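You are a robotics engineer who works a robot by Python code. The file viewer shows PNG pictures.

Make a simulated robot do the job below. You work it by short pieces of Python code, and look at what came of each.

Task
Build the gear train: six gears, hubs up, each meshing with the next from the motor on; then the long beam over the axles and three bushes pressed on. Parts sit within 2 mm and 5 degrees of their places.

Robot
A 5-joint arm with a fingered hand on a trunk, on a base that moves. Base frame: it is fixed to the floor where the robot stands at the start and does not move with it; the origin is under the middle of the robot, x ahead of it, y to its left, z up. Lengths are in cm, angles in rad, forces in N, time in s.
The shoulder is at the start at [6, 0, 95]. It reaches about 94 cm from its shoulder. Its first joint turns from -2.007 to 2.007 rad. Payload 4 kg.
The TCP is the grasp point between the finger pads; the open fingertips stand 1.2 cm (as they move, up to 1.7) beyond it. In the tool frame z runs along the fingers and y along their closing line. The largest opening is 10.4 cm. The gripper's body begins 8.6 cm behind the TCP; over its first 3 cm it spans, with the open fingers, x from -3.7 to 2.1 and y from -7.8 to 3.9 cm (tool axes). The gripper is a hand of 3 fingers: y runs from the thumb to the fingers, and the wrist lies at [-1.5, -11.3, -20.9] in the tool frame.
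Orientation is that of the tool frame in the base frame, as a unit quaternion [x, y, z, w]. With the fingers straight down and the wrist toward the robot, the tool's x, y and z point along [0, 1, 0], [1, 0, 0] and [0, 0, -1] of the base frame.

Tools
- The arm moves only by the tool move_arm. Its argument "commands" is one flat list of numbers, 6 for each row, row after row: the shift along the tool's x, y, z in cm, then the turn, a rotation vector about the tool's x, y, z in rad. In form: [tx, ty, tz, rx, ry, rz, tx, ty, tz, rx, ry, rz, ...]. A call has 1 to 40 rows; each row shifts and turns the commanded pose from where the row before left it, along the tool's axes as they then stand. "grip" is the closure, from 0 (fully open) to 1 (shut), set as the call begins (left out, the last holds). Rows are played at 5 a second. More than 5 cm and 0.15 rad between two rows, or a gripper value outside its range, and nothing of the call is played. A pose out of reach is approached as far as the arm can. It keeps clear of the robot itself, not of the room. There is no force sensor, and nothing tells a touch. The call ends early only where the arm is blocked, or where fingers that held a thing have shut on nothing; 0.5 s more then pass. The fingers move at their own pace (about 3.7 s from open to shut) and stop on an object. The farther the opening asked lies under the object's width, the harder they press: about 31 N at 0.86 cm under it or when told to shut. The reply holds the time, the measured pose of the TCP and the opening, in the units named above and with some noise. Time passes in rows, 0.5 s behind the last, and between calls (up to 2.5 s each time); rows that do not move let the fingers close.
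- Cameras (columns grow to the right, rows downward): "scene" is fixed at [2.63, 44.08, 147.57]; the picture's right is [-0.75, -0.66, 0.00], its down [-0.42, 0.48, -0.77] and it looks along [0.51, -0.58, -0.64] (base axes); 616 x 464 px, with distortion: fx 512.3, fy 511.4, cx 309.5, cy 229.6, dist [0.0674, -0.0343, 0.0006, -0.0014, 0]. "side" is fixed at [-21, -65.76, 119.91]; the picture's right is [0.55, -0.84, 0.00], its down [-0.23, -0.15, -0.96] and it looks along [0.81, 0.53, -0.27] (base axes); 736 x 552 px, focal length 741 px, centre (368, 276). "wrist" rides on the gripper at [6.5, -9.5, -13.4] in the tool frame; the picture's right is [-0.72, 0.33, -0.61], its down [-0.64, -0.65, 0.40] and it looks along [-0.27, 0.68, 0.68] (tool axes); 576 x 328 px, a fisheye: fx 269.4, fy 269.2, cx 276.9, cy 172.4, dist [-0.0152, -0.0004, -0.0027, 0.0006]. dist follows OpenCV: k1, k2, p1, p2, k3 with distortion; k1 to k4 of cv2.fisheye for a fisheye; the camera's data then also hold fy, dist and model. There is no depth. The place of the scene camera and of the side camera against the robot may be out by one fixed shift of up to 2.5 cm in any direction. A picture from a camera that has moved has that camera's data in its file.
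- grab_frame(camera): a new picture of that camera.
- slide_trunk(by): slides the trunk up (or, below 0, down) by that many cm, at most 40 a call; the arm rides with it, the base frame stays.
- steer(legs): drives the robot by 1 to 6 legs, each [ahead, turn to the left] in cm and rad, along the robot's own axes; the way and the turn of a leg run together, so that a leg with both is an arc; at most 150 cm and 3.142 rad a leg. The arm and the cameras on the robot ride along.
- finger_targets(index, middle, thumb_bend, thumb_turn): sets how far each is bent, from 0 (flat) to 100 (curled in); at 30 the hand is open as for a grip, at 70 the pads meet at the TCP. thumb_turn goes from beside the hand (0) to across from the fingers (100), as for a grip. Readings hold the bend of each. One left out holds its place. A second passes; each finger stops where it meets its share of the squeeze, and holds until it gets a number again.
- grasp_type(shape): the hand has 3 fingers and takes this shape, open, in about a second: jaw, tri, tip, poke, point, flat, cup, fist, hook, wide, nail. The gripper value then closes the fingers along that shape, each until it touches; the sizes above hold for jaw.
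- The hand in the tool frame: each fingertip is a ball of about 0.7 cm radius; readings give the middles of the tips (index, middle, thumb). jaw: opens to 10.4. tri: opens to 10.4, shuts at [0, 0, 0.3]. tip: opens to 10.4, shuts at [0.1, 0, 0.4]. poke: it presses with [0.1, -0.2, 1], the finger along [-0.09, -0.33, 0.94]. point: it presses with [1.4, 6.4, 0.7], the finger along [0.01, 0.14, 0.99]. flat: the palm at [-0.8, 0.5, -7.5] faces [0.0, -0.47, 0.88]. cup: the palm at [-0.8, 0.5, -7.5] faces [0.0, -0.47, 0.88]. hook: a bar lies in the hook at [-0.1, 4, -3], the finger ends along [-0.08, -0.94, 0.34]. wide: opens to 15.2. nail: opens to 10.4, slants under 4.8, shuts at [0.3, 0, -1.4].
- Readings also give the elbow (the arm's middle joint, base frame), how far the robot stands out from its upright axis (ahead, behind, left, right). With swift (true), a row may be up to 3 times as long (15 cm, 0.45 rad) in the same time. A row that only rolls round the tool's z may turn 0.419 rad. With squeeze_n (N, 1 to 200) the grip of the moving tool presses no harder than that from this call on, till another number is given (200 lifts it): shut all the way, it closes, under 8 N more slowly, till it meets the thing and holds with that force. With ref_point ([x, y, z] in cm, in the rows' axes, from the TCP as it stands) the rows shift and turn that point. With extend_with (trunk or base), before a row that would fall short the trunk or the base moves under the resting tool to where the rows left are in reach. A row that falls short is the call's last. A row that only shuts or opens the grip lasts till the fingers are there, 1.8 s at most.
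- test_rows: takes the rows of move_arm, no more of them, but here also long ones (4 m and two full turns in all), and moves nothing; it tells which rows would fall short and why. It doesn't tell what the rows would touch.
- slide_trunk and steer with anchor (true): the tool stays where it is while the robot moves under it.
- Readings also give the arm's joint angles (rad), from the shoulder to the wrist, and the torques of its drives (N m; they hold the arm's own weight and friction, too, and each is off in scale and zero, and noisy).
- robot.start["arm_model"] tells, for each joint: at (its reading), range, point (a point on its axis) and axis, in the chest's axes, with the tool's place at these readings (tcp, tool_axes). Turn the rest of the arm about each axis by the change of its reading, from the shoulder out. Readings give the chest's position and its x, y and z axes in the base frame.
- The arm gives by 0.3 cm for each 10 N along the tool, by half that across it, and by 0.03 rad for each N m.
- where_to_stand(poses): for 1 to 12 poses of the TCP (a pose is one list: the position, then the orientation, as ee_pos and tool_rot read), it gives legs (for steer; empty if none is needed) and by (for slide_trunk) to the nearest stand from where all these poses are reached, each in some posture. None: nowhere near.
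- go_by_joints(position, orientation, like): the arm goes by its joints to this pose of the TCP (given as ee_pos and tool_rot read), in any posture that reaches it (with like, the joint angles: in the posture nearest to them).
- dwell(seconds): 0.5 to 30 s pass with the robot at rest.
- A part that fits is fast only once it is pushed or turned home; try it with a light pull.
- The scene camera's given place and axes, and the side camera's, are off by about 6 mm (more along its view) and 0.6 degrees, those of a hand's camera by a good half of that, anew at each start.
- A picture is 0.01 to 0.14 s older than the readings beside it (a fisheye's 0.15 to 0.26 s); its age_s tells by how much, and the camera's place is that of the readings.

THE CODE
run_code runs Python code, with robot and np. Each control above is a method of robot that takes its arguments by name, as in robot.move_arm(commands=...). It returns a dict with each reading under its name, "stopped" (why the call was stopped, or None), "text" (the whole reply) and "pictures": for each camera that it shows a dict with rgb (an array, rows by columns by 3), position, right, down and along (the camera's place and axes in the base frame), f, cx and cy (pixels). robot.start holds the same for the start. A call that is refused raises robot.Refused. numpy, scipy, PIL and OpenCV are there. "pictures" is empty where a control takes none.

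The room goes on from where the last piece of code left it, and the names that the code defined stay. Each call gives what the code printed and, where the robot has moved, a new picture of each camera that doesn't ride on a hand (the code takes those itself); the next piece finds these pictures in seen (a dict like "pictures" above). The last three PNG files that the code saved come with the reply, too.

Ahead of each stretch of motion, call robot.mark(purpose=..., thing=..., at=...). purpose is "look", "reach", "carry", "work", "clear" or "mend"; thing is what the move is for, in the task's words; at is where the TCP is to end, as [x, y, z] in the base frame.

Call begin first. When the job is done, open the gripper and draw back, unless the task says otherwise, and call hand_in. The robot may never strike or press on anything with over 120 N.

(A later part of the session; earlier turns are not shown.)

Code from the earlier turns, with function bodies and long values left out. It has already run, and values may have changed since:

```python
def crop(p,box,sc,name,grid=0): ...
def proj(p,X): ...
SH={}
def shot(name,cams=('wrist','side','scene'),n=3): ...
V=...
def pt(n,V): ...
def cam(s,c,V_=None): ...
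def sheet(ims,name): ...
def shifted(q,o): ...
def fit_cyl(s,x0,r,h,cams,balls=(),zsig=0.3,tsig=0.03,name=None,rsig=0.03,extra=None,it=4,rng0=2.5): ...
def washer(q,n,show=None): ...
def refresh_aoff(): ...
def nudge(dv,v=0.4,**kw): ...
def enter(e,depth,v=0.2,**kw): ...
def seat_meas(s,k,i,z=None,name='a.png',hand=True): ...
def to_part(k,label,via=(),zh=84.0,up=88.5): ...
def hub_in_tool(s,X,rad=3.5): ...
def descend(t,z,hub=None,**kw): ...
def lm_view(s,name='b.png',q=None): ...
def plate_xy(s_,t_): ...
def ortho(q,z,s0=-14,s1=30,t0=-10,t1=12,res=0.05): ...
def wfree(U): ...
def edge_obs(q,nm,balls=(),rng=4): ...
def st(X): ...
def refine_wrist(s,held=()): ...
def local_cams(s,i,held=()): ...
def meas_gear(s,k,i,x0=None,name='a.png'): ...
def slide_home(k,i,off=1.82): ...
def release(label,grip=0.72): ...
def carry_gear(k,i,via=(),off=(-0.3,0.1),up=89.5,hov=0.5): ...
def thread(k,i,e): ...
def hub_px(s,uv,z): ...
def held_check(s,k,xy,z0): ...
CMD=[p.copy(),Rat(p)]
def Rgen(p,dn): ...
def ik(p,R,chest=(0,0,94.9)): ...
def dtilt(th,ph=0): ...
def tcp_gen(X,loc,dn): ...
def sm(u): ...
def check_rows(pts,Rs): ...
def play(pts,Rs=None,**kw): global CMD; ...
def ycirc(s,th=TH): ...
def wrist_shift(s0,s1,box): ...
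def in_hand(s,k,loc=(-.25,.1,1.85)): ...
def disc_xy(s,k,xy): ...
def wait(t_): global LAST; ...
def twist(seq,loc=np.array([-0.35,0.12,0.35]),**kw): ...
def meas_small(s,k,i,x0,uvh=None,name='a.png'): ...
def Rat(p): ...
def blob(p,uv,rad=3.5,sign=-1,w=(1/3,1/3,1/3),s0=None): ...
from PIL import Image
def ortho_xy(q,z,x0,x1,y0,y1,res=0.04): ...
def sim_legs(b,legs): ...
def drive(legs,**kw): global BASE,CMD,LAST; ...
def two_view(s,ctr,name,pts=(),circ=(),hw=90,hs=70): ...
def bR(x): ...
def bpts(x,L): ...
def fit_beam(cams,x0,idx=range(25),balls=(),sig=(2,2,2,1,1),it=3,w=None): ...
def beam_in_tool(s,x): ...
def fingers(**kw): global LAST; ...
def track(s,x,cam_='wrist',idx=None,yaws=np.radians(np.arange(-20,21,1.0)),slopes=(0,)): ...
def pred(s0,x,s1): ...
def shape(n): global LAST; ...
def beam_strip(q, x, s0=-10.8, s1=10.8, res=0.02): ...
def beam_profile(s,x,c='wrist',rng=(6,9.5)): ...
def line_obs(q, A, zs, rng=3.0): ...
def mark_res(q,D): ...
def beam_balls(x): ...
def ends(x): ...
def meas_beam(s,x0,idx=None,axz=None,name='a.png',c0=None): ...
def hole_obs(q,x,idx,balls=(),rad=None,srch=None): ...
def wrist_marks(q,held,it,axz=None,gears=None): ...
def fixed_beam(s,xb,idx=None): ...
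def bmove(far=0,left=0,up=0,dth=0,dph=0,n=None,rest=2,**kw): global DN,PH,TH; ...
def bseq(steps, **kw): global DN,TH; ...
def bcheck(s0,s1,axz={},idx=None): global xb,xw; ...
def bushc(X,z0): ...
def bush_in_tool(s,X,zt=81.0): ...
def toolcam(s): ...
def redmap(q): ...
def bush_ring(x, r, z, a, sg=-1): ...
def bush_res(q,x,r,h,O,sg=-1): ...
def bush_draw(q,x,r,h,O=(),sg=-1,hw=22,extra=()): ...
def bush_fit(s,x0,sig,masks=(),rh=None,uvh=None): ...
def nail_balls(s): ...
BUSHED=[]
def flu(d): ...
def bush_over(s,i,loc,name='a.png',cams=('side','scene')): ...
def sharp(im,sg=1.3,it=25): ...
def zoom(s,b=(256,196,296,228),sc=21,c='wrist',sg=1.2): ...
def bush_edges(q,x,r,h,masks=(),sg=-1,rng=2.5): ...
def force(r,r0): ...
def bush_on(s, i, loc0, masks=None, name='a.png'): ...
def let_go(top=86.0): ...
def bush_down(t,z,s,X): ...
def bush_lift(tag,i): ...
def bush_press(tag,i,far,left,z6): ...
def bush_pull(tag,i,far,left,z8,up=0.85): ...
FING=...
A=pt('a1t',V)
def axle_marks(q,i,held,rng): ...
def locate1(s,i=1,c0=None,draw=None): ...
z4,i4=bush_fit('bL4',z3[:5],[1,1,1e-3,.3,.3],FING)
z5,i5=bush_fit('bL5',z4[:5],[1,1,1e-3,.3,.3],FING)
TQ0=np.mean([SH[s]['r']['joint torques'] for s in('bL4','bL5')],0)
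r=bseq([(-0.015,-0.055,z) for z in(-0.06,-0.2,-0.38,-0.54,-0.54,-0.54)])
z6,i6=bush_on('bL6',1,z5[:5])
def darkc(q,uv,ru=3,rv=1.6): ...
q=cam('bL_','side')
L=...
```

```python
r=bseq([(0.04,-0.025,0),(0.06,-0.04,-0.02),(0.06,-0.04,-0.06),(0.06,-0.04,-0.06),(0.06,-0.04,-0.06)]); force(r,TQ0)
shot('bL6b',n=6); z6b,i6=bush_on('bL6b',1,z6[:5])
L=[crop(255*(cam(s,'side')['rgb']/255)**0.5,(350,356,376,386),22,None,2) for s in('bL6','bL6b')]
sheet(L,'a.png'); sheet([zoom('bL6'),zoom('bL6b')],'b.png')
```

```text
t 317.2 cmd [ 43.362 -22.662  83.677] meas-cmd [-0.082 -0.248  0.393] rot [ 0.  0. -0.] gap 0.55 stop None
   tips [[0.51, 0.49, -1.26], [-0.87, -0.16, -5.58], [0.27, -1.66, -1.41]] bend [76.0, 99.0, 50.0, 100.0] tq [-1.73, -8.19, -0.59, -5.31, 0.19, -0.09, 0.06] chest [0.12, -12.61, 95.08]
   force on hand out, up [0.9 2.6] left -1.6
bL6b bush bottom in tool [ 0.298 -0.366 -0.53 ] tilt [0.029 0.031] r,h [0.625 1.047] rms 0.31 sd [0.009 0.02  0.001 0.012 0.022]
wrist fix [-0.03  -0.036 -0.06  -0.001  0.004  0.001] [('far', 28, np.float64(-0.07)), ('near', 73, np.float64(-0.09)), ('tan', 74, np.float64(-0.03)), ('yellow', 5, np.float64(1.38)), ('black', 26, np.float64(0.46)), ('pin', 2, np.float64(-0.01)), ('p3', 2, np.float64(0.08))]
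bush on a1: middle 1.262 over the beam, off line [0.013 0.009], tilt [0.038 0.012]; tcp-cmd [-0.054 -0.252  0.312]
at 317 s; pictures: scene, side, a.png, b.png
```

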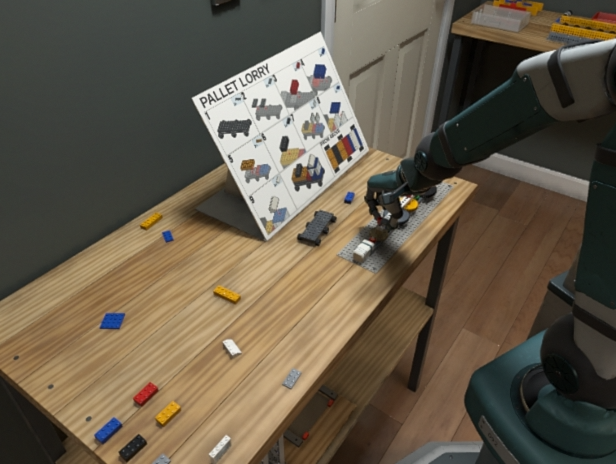

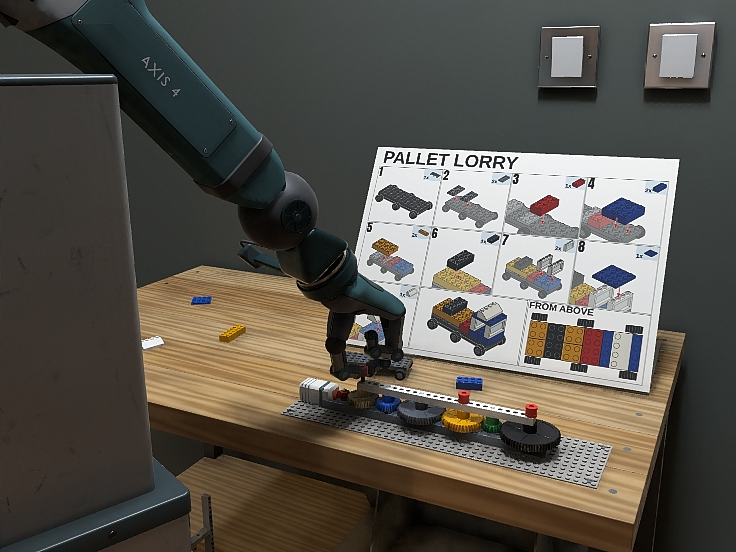

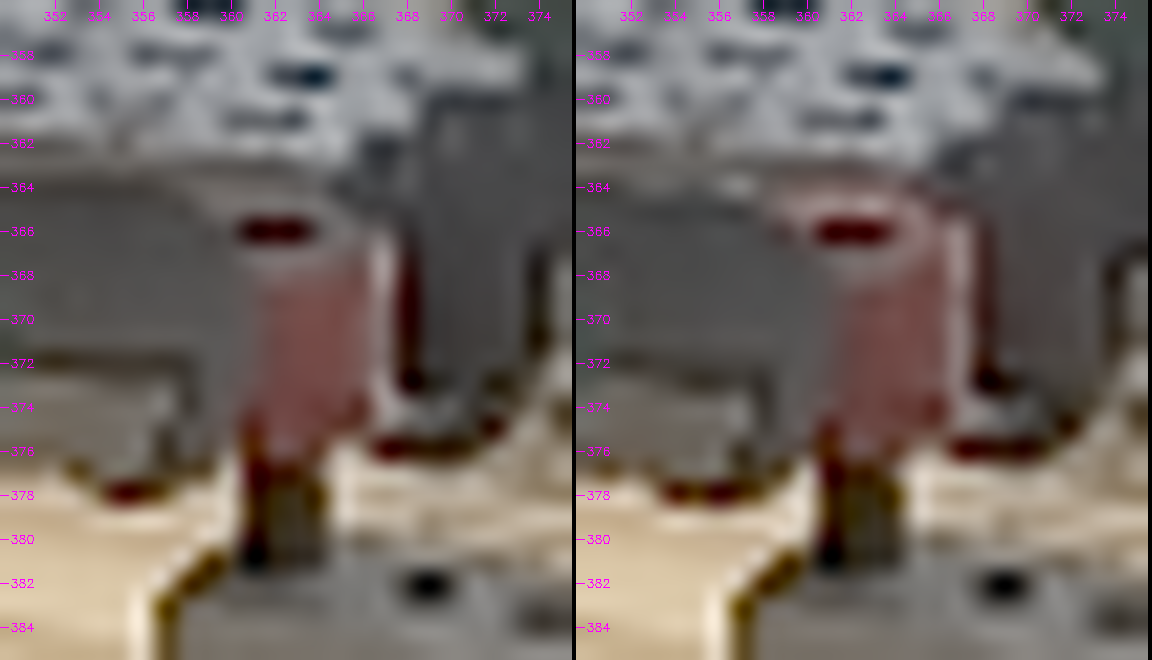

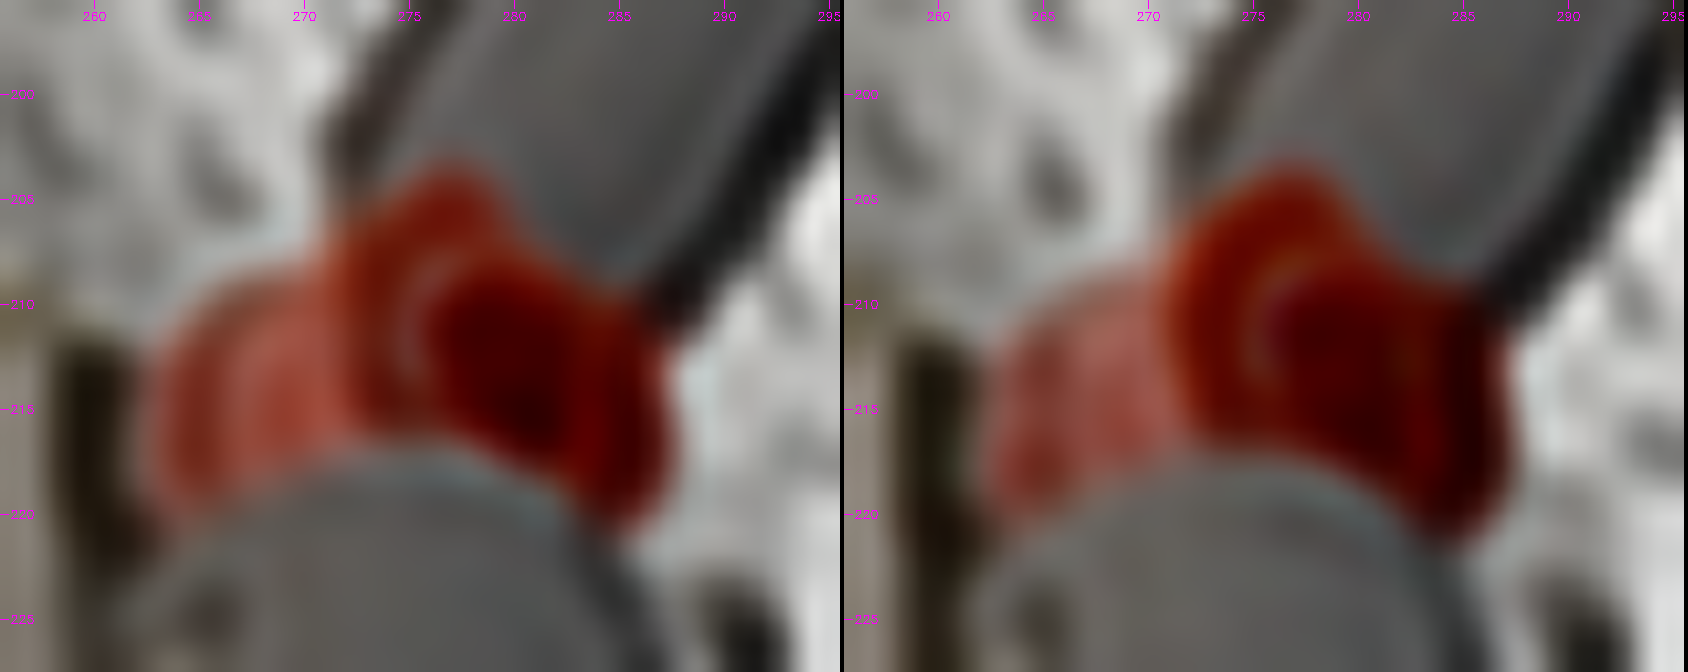

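```python
r=bseq([(0.025,-0.04,-0.02),(0.04,-0.07,-0.06),(0.04,-0.07,-0.12),(0.04,-0.07,-0.12),(0.04,-0.07,-0.12)]); force(r,TQ0)
shot('bL6c',n=6); z6c,i6=bush_on('bL6c',1,z6b[:5])
L=[crop(255*(cam(s,'side')['rgb']/255)**0.5,(350,356,376,386),22,None,2) for s in('bL6b','bL6c')]
sheet(L,'a.png'); sheet([zoom('bL6b'),zoom('bL6c')],'b.png')
```

```text
t 318.3 cmd [ 43.409 -22.727  83.557] meas-cmd [-0.119 -0.213  0.353] rot [-0.003 -0.002  0.001] gap 0.52 stop None
   tips [[0.51, 0.49, -1.26], [-0.87, -0.16, -5.58], [0.27, -1.72, -1.36]] bend [76.0, 99.0, 50.0, 100.0] tq [-0.97, -9.74, -0.57, -7.02, 0.21, -0.82, 0.05] chest [0.13, -12.6, 95.08]
   force on hand out, up [-1.2 -0.1] left 0.2
bL6c bush bottom in tool [ 0.327 -0.484 -0.53 ] tilt [0.04  0.057] r,h [0.625 1.047] rms 0.28 sd [0.01  0.022 0.001 0.013 0.024]
wrist fix [ 0.02  -0.11  -0.046 -0.     0.003 -0.   ] [('far', 28, np.float64(0.0)), ('near', 74, np.float64(0.07)), ('tan', 71, np.float64(-0.31)), ('yellow', 8, np.float64(-0.62)), ('black', 22, np.float64(0.38)), ('pin', 2, np.float64(-0.03)), ('p3', 2, np.float64(-0.02))]
bush on a1: middle 0.996 over the beam, off line [0.018 0.012], tilt [0.067 0.015]; tcp-cmd [-0.042 -0.21   0.231]
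at 318 s; pictures: scene, side, a.png, b.png
```

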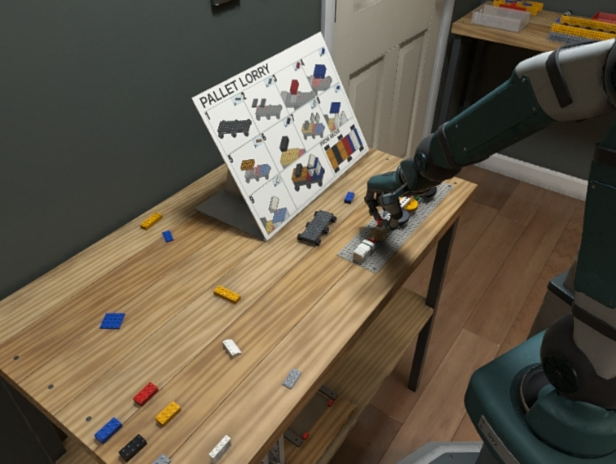

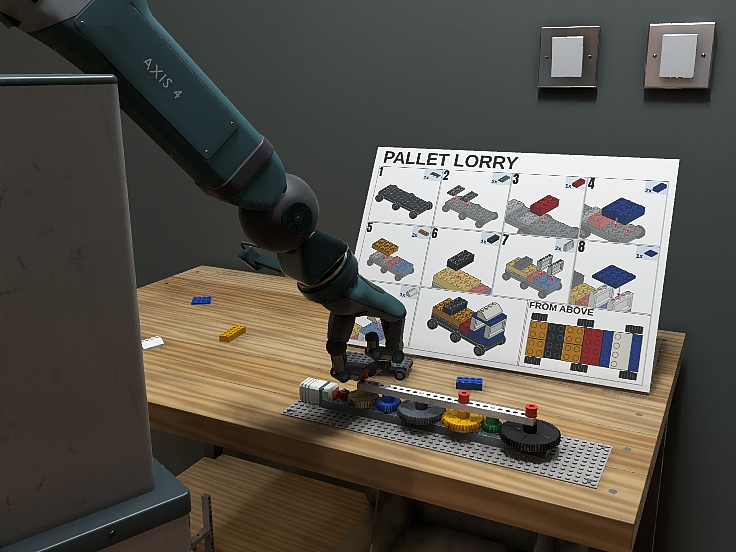

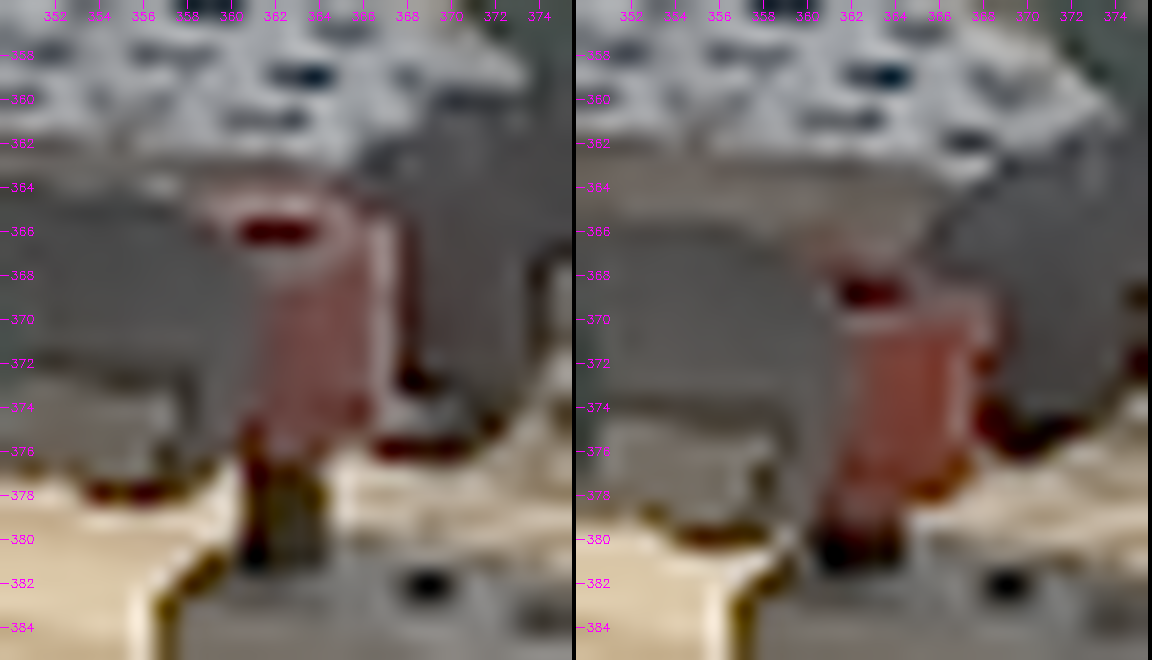

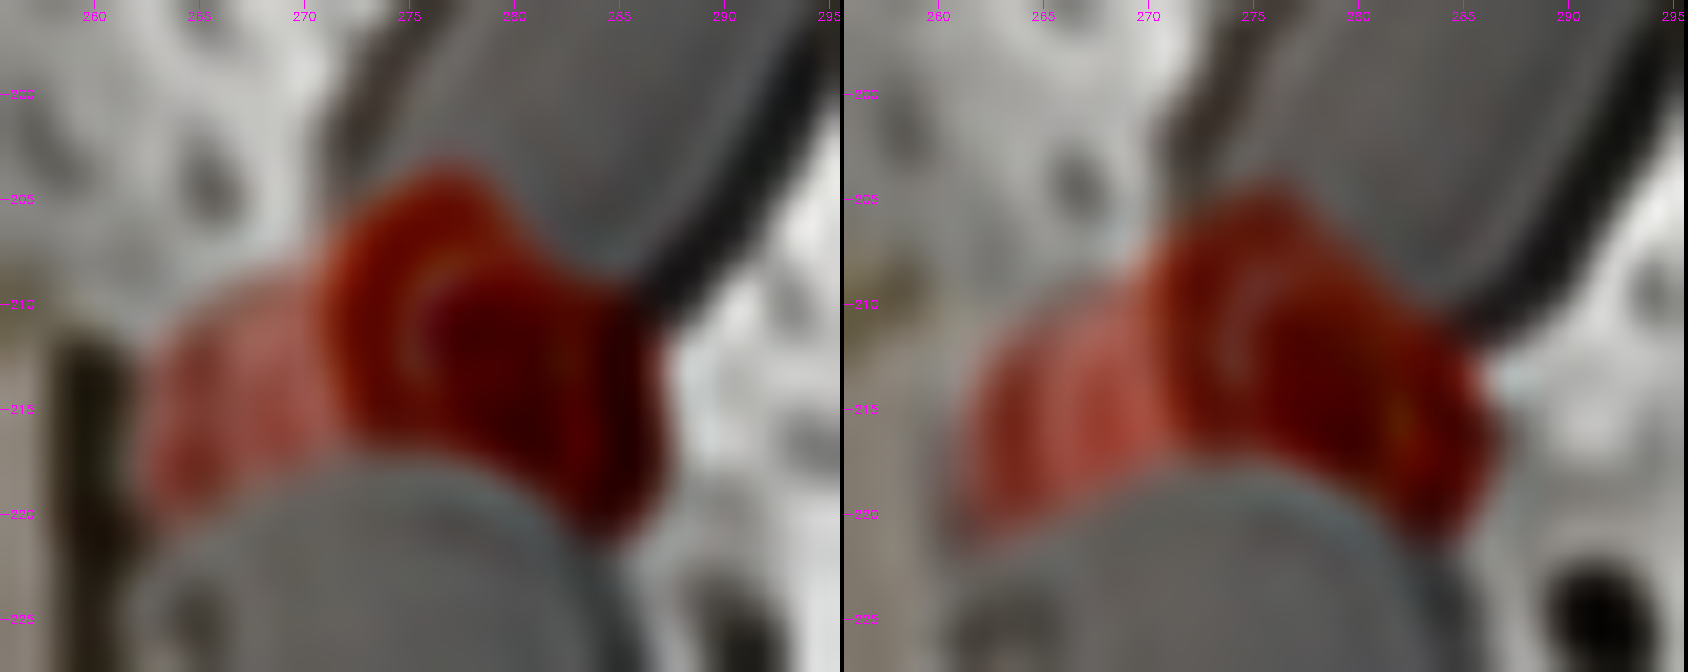

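```python
r=bseq([(-0.04,0.01,-0.12),(-0.07,0.02,-0.3),(-0.08,0.02,-0.5),(-0.09,0.025,-0.7),(-0.1,0.03,-0.87),(-0.1,0.03,-0.98),(-0.1,0.03,-0.98),(-0.1,0.03,-0.98)],squeeze_n=6.5); force(r,TQ0)
shot('bL8',n=6); z8,i8=bush_on('bL8',1,z6c[:5]+[-0.1,0.2,0,0,0])
L=[crop(255*(cam(s,'side')['rgb']/255)**0.5,(350,360,376,390),22,None,2) for s in('bL6c','bL8')]
sheet(L+[i8],'a.png'); sheet([zoom('bL6c'),zoom('bL8')],'b.png'); print(proj(cam('bL8','side'),np.r_[A[:2],85.02]))
```

```text
t 320.0 cmd [ 43.306 -22.708  82.577] meas-cmd [ 0.054 -0.262  0.733] rot [-0.002 -0.004 -0.002] gap 0.51 stop None
   tips [[0.43, 0.58, -1.33], [-0.88, -0.21, -5.8], [0.33, -1.7, -1.46]] bend [76.0, 100.0, 50.0, 100.0] tq [-2.15, -5.85, -0.47, -3.95, 0.19, 0.12, 0.04] chest [0.0, -12.72, 94.86]
   force on hand out, up [-1.4  8.7] left -2.5
bL8 bush bottom in tool [ 0.258 -0.394 -0.53 ] tilt [0.032 0.099] r,h [0.625 1.047] rms 0.41 sd [0.015 0.029 0.001 0.015 0.03 ]
wrist fix [ 0.047 -0.107  0.068 -0.     0.003  0.   ] [('far', 27, np.float64(0.16)), ('near', 71, np.float64(0.03)), ('tan', 71, np.float64(0.18)), ('yellow', 11, np.float64(-0.02)), ('black', 15, np.float64(0.32)), ('pin', 2, np.float64(-0.07)), ('p3', 2, np.float64(0.47))]
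bush on a1: middle 0.529 over the beam, off line [-0.018 -0.012], tilt [ 0.1   -0.011]; tcp-cmd [ 0.007 -0.231  0.633]
[[362.282 372.207]]
at 320 s; pictures: scene, side, a.png, b.png
```

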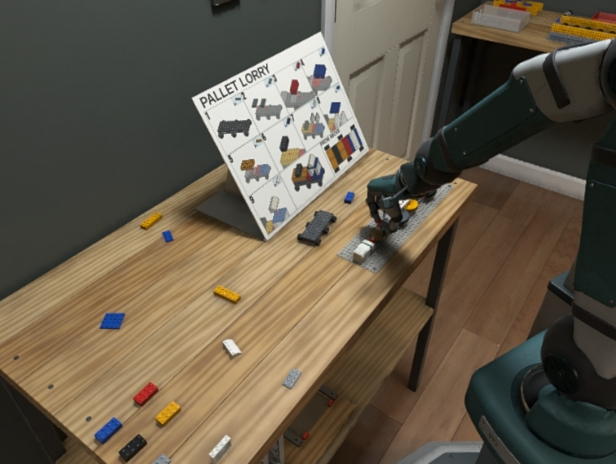

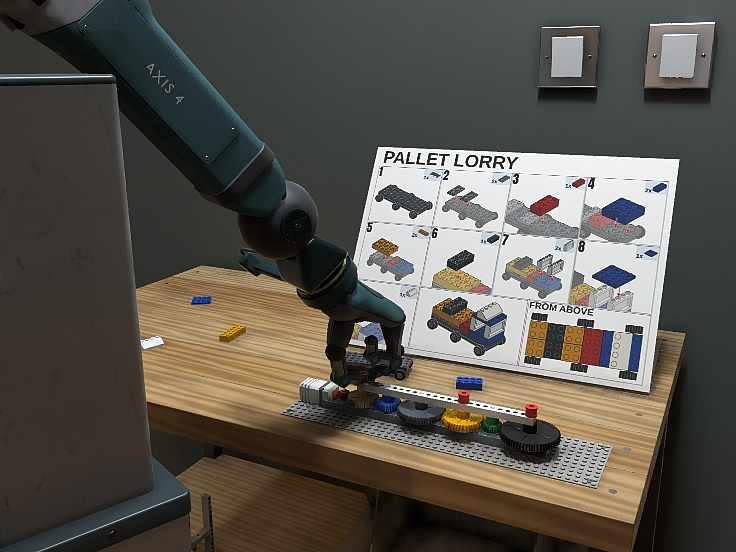

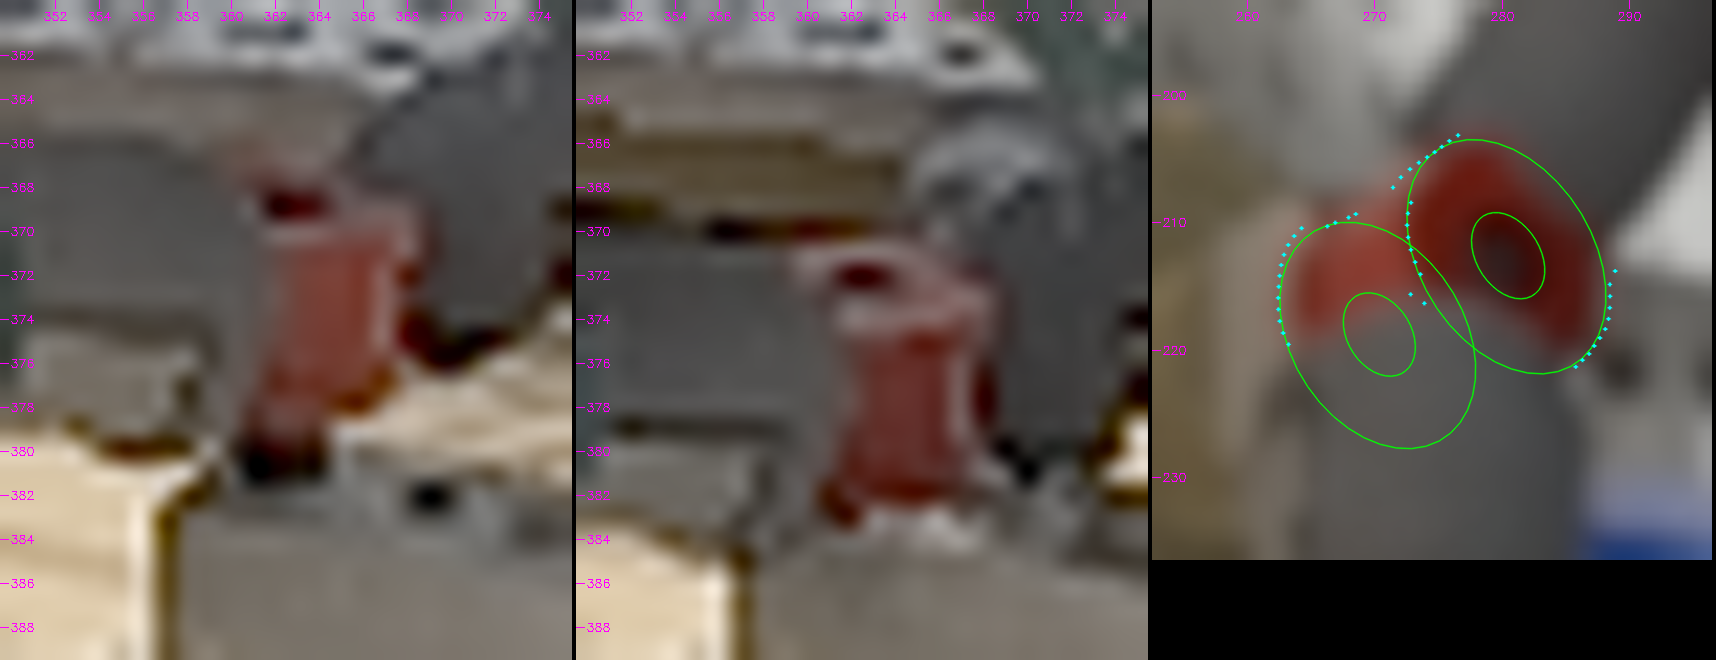

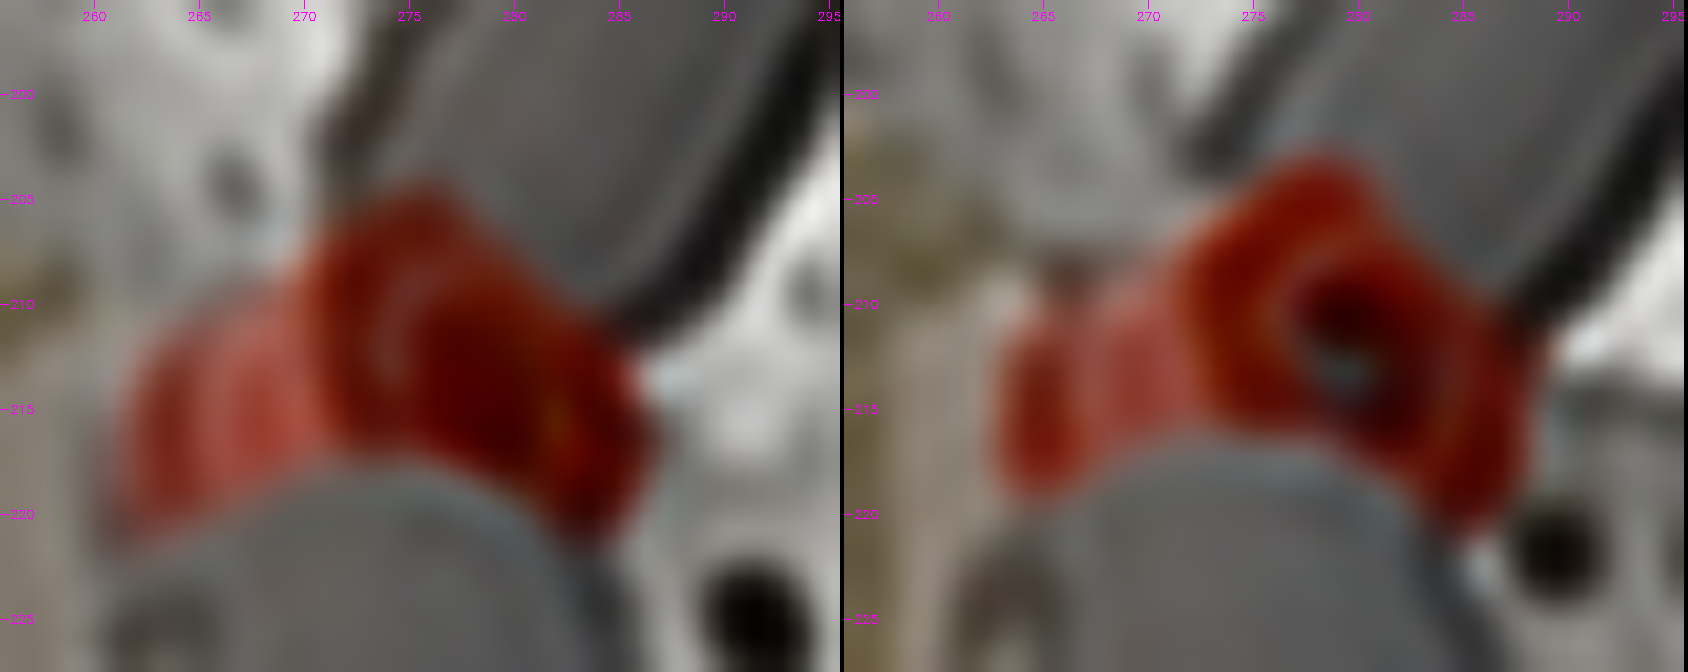

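```python
robot.mark(purpose='work',thing='bush',at=[CMD[0][0],CMD[0][1],CMD[0][2]+0.72])
r=bseq([(-0.04,0.025,-0.02),(-0.05,0.03,-0.02),(-0.04,0.025,0.15),(-0.02,0.02,0.33),(0,0.01,0.5),(0.02,0,0.63),(0.03,0,0.72),(0.03,0,0.72),(0.03,0,0.72)],squeeze_n=7.5); force(r,TQ0)
shot('bL9',n=6); z9,i9=bush_on('bL9',1,z8[:5]+[0.08,-0.2,0,0,0])
L=[crop(255*(cam(s,'side')['rgb']/255)**0.5,(350,360,376,390),22,None,2) for s in('bL8','bL9')]
sheet(L+[i9],'a.png'); sheet([zoom('bL8'),zoom('bL9')],'b.png')
```

```text
t 321.9 cmd [ 43.336 -22.705  83.297] meas-cmd [-0.006 -0.215  0.223] rot [-0.002 -0.001 -0.   ] gap 0.46 stop None
   tips [[0.43, 0.58, -1.33], [-0.94, -0.33, -5.8], [0.29, -1.56, -1.37]] bend [76.0, 100.0, 50.0, 100.0] tq [-0.06, -10.33, -0.4, -7.84, 0.18, -1.16, -0.01] chest [0.13, -12.64, 94.91]
   force on hand out, up [-2.3 -1.1] left 2.2
bL9 bush bottom in tool [ 0.349 -0.458 -0.53 ] tilt [0.033 0.095] r,h [0.625 1.047] rms 0.42 sd [0.013 0.026 0.001 0.015 0.028]
wrist fix [-0.044 -0.047 -0.086  0.001  0.004 -0.   ] [('far', 27, np.float64(0.25)), ('near', 70, np.float64(0.22)), ('tan', 72, np.float64(0.03)), ('yellow', 9, np.float64(-0.23)), ('black', 16, np.float64(0.39)), ('pin', 2, np.float64(-0.15)), ('p3', 2, np.float64(0.51))]
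bush on a1: middle 0.514 over the beam, off line [0.011 0.007], tilt [ 0.1   -0.007]; tcp-cmd [-0.041 -0.218  0.036]
at 322 s; pictures: scene, side, a.png, b.png
```

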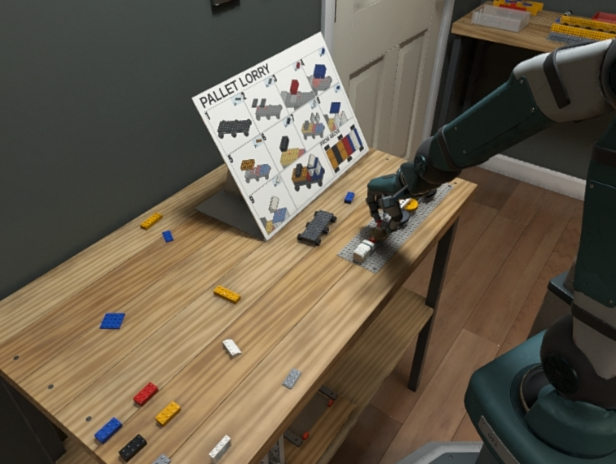

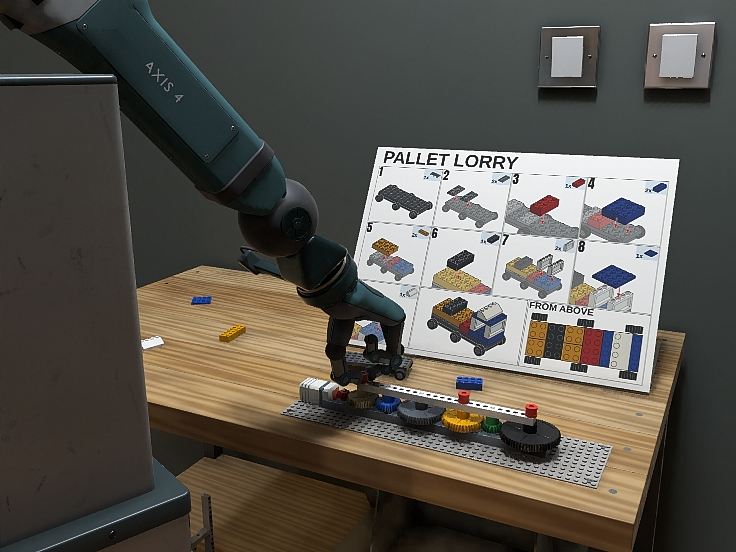

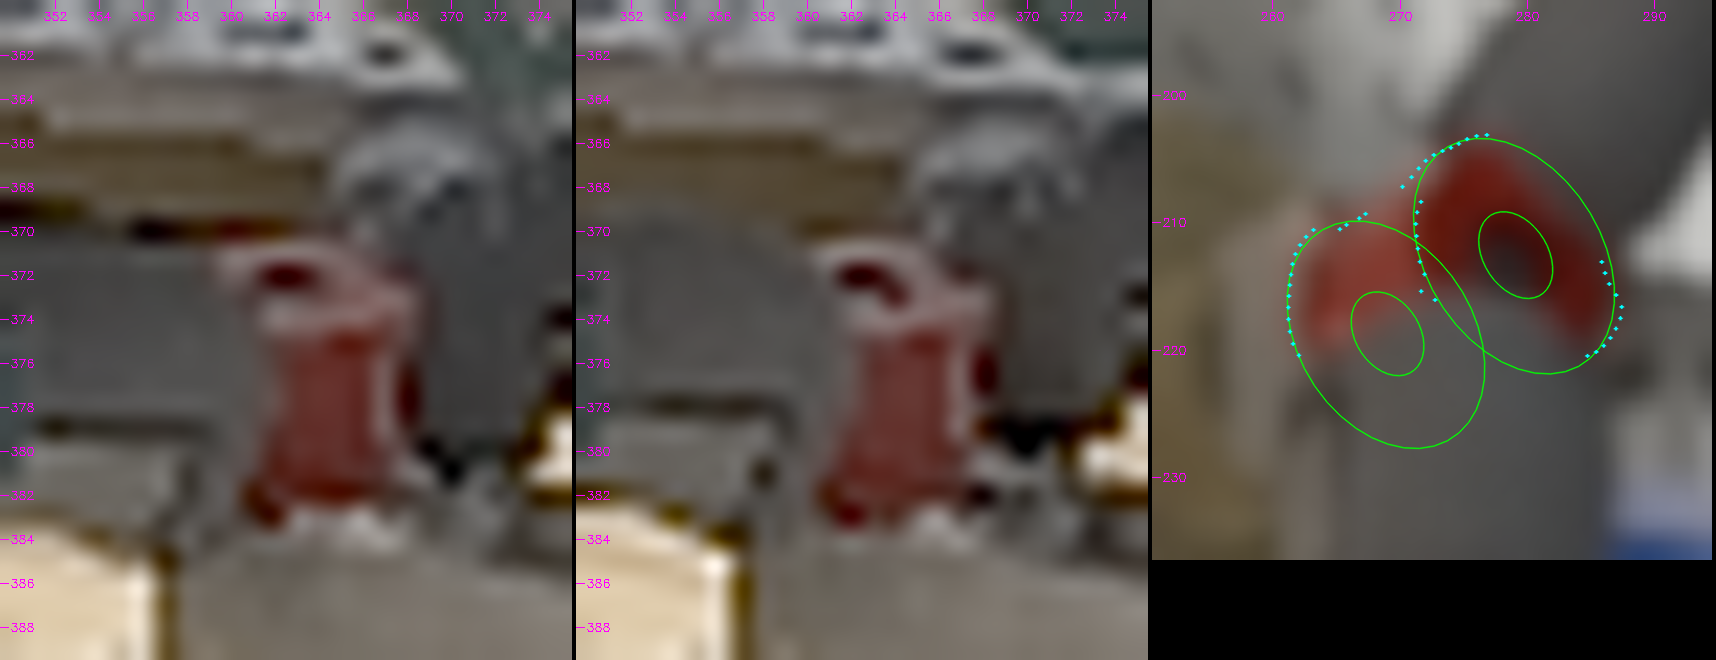

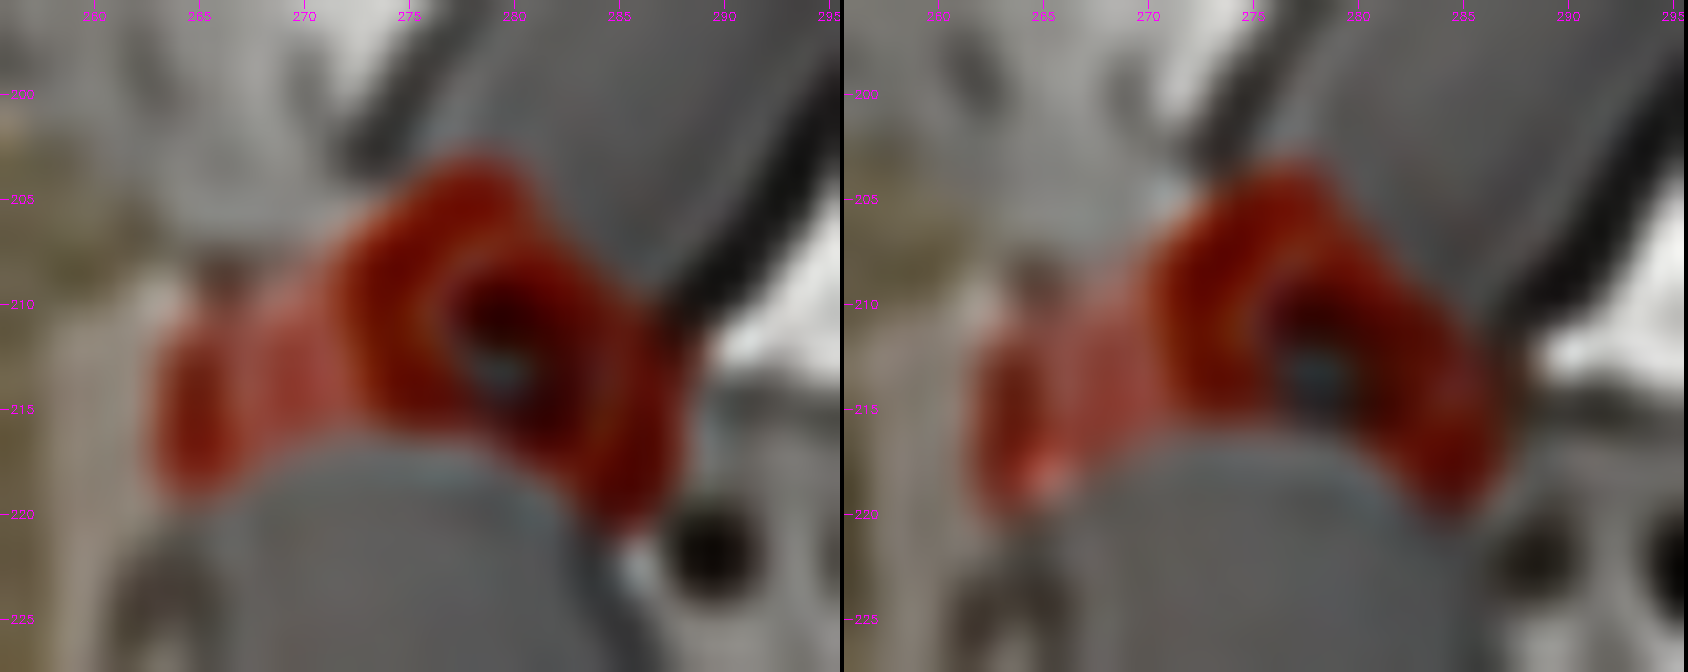

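```python
r=bseq([(-0.03,-0.005,0.09),(-0.055,-0.01,0.18),(-0.055,-0.01,0.18),(-0.055,-0.01,0.18)]); force(r,TQ0)
shot('bL10',n=6); z10,i10=bush_on('bL10',1,z9[:5]+[0.02,-0.05,0,0,0])
L=[crop(255*(cam(s,'side')['rgb']/255)**0.5,(350,360,376,390),22,None,2) for s in('bL9','bL10')]
sheet(L+[i10],'a.png'); sheet([zoom('bL9'),zoom('bL10')],'b.png')
```

```text
t 322.8 cmd [ 43.282 -22.721  83.477] meas-cmd [ 0.008 -0.319  0.183] rot [-0.003  0.001  0.   ] gap 0.4 stop None
   tips [[0.43, 0.58, -1.33], [-0.94, -0.33, -5.8], [0.29, -1.56, -1.37]] bend [76.0, 100.0, 50.0, 100.0] tq [0.38, -11.98, -0.49, -8.53, 0.19, -1.19, 0.0] chest [0.16, -12.65, 94.91]
   force on hand out, up [-0.1 -5.4] left 3.2
bL10 bush bottom in tool [ 0.477 -0.506 -0.53 ] tilt [0.023 0.039] r,h [0.625 1.047] rms 0.47 sd [0.011 0.021 0.001 0.013 0.022]
wrist fix [ 0.071 -0.011  0.067 -0.001  0.004  0.   ] [('far', 28, np.float64(0.12)), ('near', 70, np.float64(-0.03)), ('tan', 63, np.float64(0.32)), ('yellow', 6, np.float64(-0.61)), ('black', 19, np.float64(0.09)), ('pin', 2, np.float64(0.02)), ('p3', 2, np.float64(-0.65))]
bush on a1: middle 0.654 over the beam, off line [-0.032 -0.022], tilt [0.046 0.007]; tcp-cmd [-0.038 -0.35   0.03 ]
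at 323 s; pictures: scene, side, a.png, b.png
```

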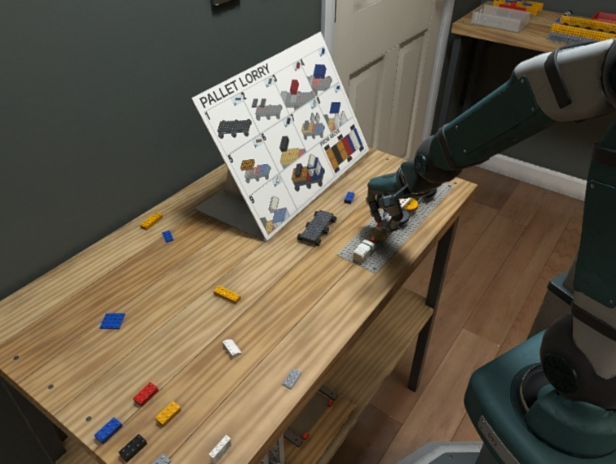

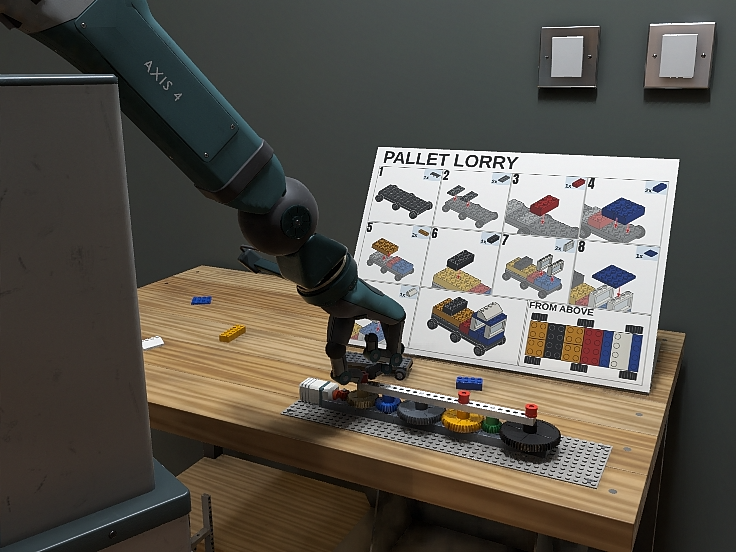

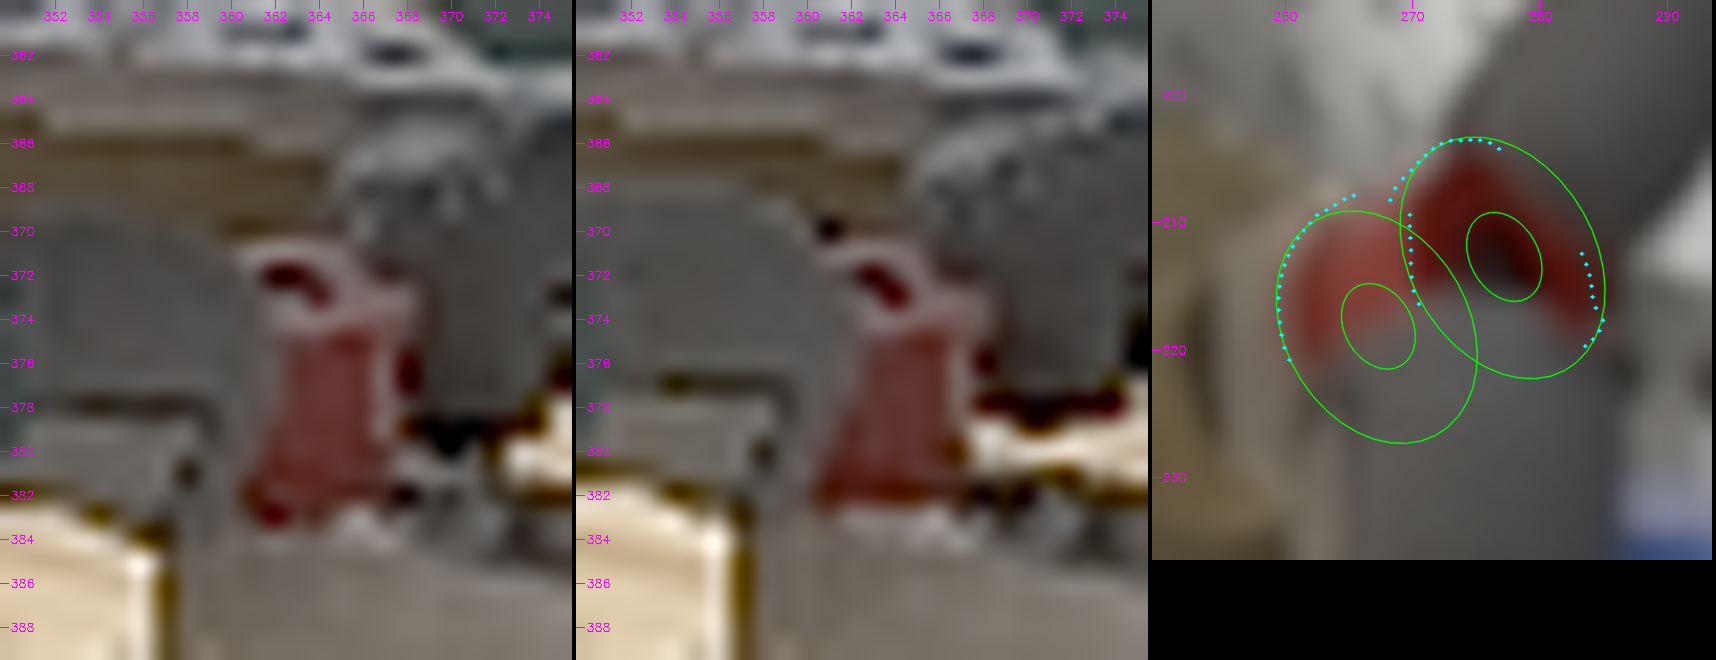

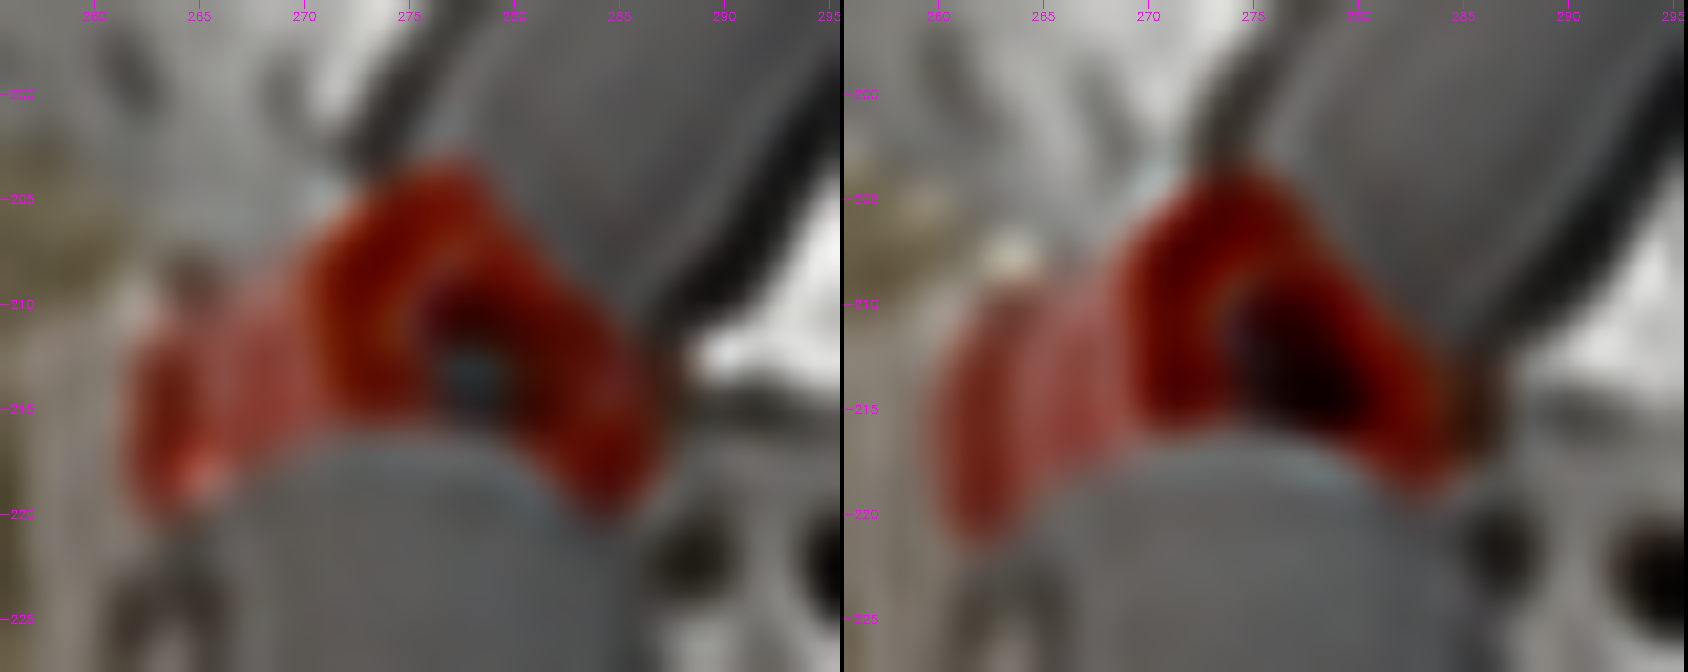

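```python
p=CMD[0].copy(); robot.mark(purpose='clear',thing='bush',at=[39.0,-21.0,98.0])
r=play([p+[0,0,z] for z in(-0.18,-0.2,-0.15,0.1,0.6,1.5,3.0,4.5)]+[np.r_[p[:2],89.0]],grip=0.75,squeeze_n=5)
BUSHED.append(1); shot('end0',n=10)
qs=cam('end0','side')
for i in (1,4,6):
    u=proj(qs,np.r_[pt(f'a{i}t',V)[:2],85.02])[0]; print('a',i,'pred top centre',u); darkc(qs,u,4)
sheet([crop(255*(qs['rgb']/255)**0.7,(290,362,570,462),6.5,None,10)],'a.png')
Image.fromarray(np.clip(SH['end0']['wrist']['rgb'],0,255).astype(np.uint8)).resize((1728,984),Image.BICUBIC).save('b.png')
```

```text
t 325.2 cmd [ 43.282 -22.721  89.   ] meas-cmd [-0.022 -0.289  0.25 ] rot [0. 0. 0.] gap 2.83 stop None
   tips [[0.15, 2.12, -1.23], [-0.86, -0.32, -4.82], [0.22, -2.04, -1.4]] bend [71.0, 93.0, 50.0, 100.0] tq [-1.14, -8.16, -0.4, -7.45, 0.19, -0.64, 0.05] chest [0.14, -12.66, 94.91]
a 1 pred top centre [362.282 372.207]
[358 359 360 361 362 363 364 365 366] [370 371 372 373 374]
[[15 16  7  4 16 12 11  7 52]
 [32 38 48 60 60 59 60 46 57]
 [52 45 37 16  0  7 21 48 46]
 [43 39 24 10 23 23 19 47 48]
 [30 41 45 50 46 50 53 52 39]]
a 4 pred top centre [463.484 392.139]
[459 460 461 462 463 464 465 466 467] [390 391 392 393 394]
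[[129 127 135 125 119 105 102  92  96]
 [111  91  94 106 114 113 108  98 101]
 [ 85  87  78   0   0   0  15  76  84]
 [ 93  86  78  58  67  68   2  78  80]
 [ 53 101 100 102 105 106 100  94  92]]
a 6 pred top centre [530.997 405.436]
[527 528 529 530 531 532 533 534 535] [403 404 405 406 407]
[[160 160 165 171 173 168 176 164 150]
 [ 80  81  90  98  99  92  86 114 171]
 [ 74  88  43   5  11  38  85  86  78]
 [ 78  90   6  30  27   7   0  75  81]
 [102  96 100 106 102 104  83  89  81]]
at 325 s; pictures: scene, side, a.png, b.png
```

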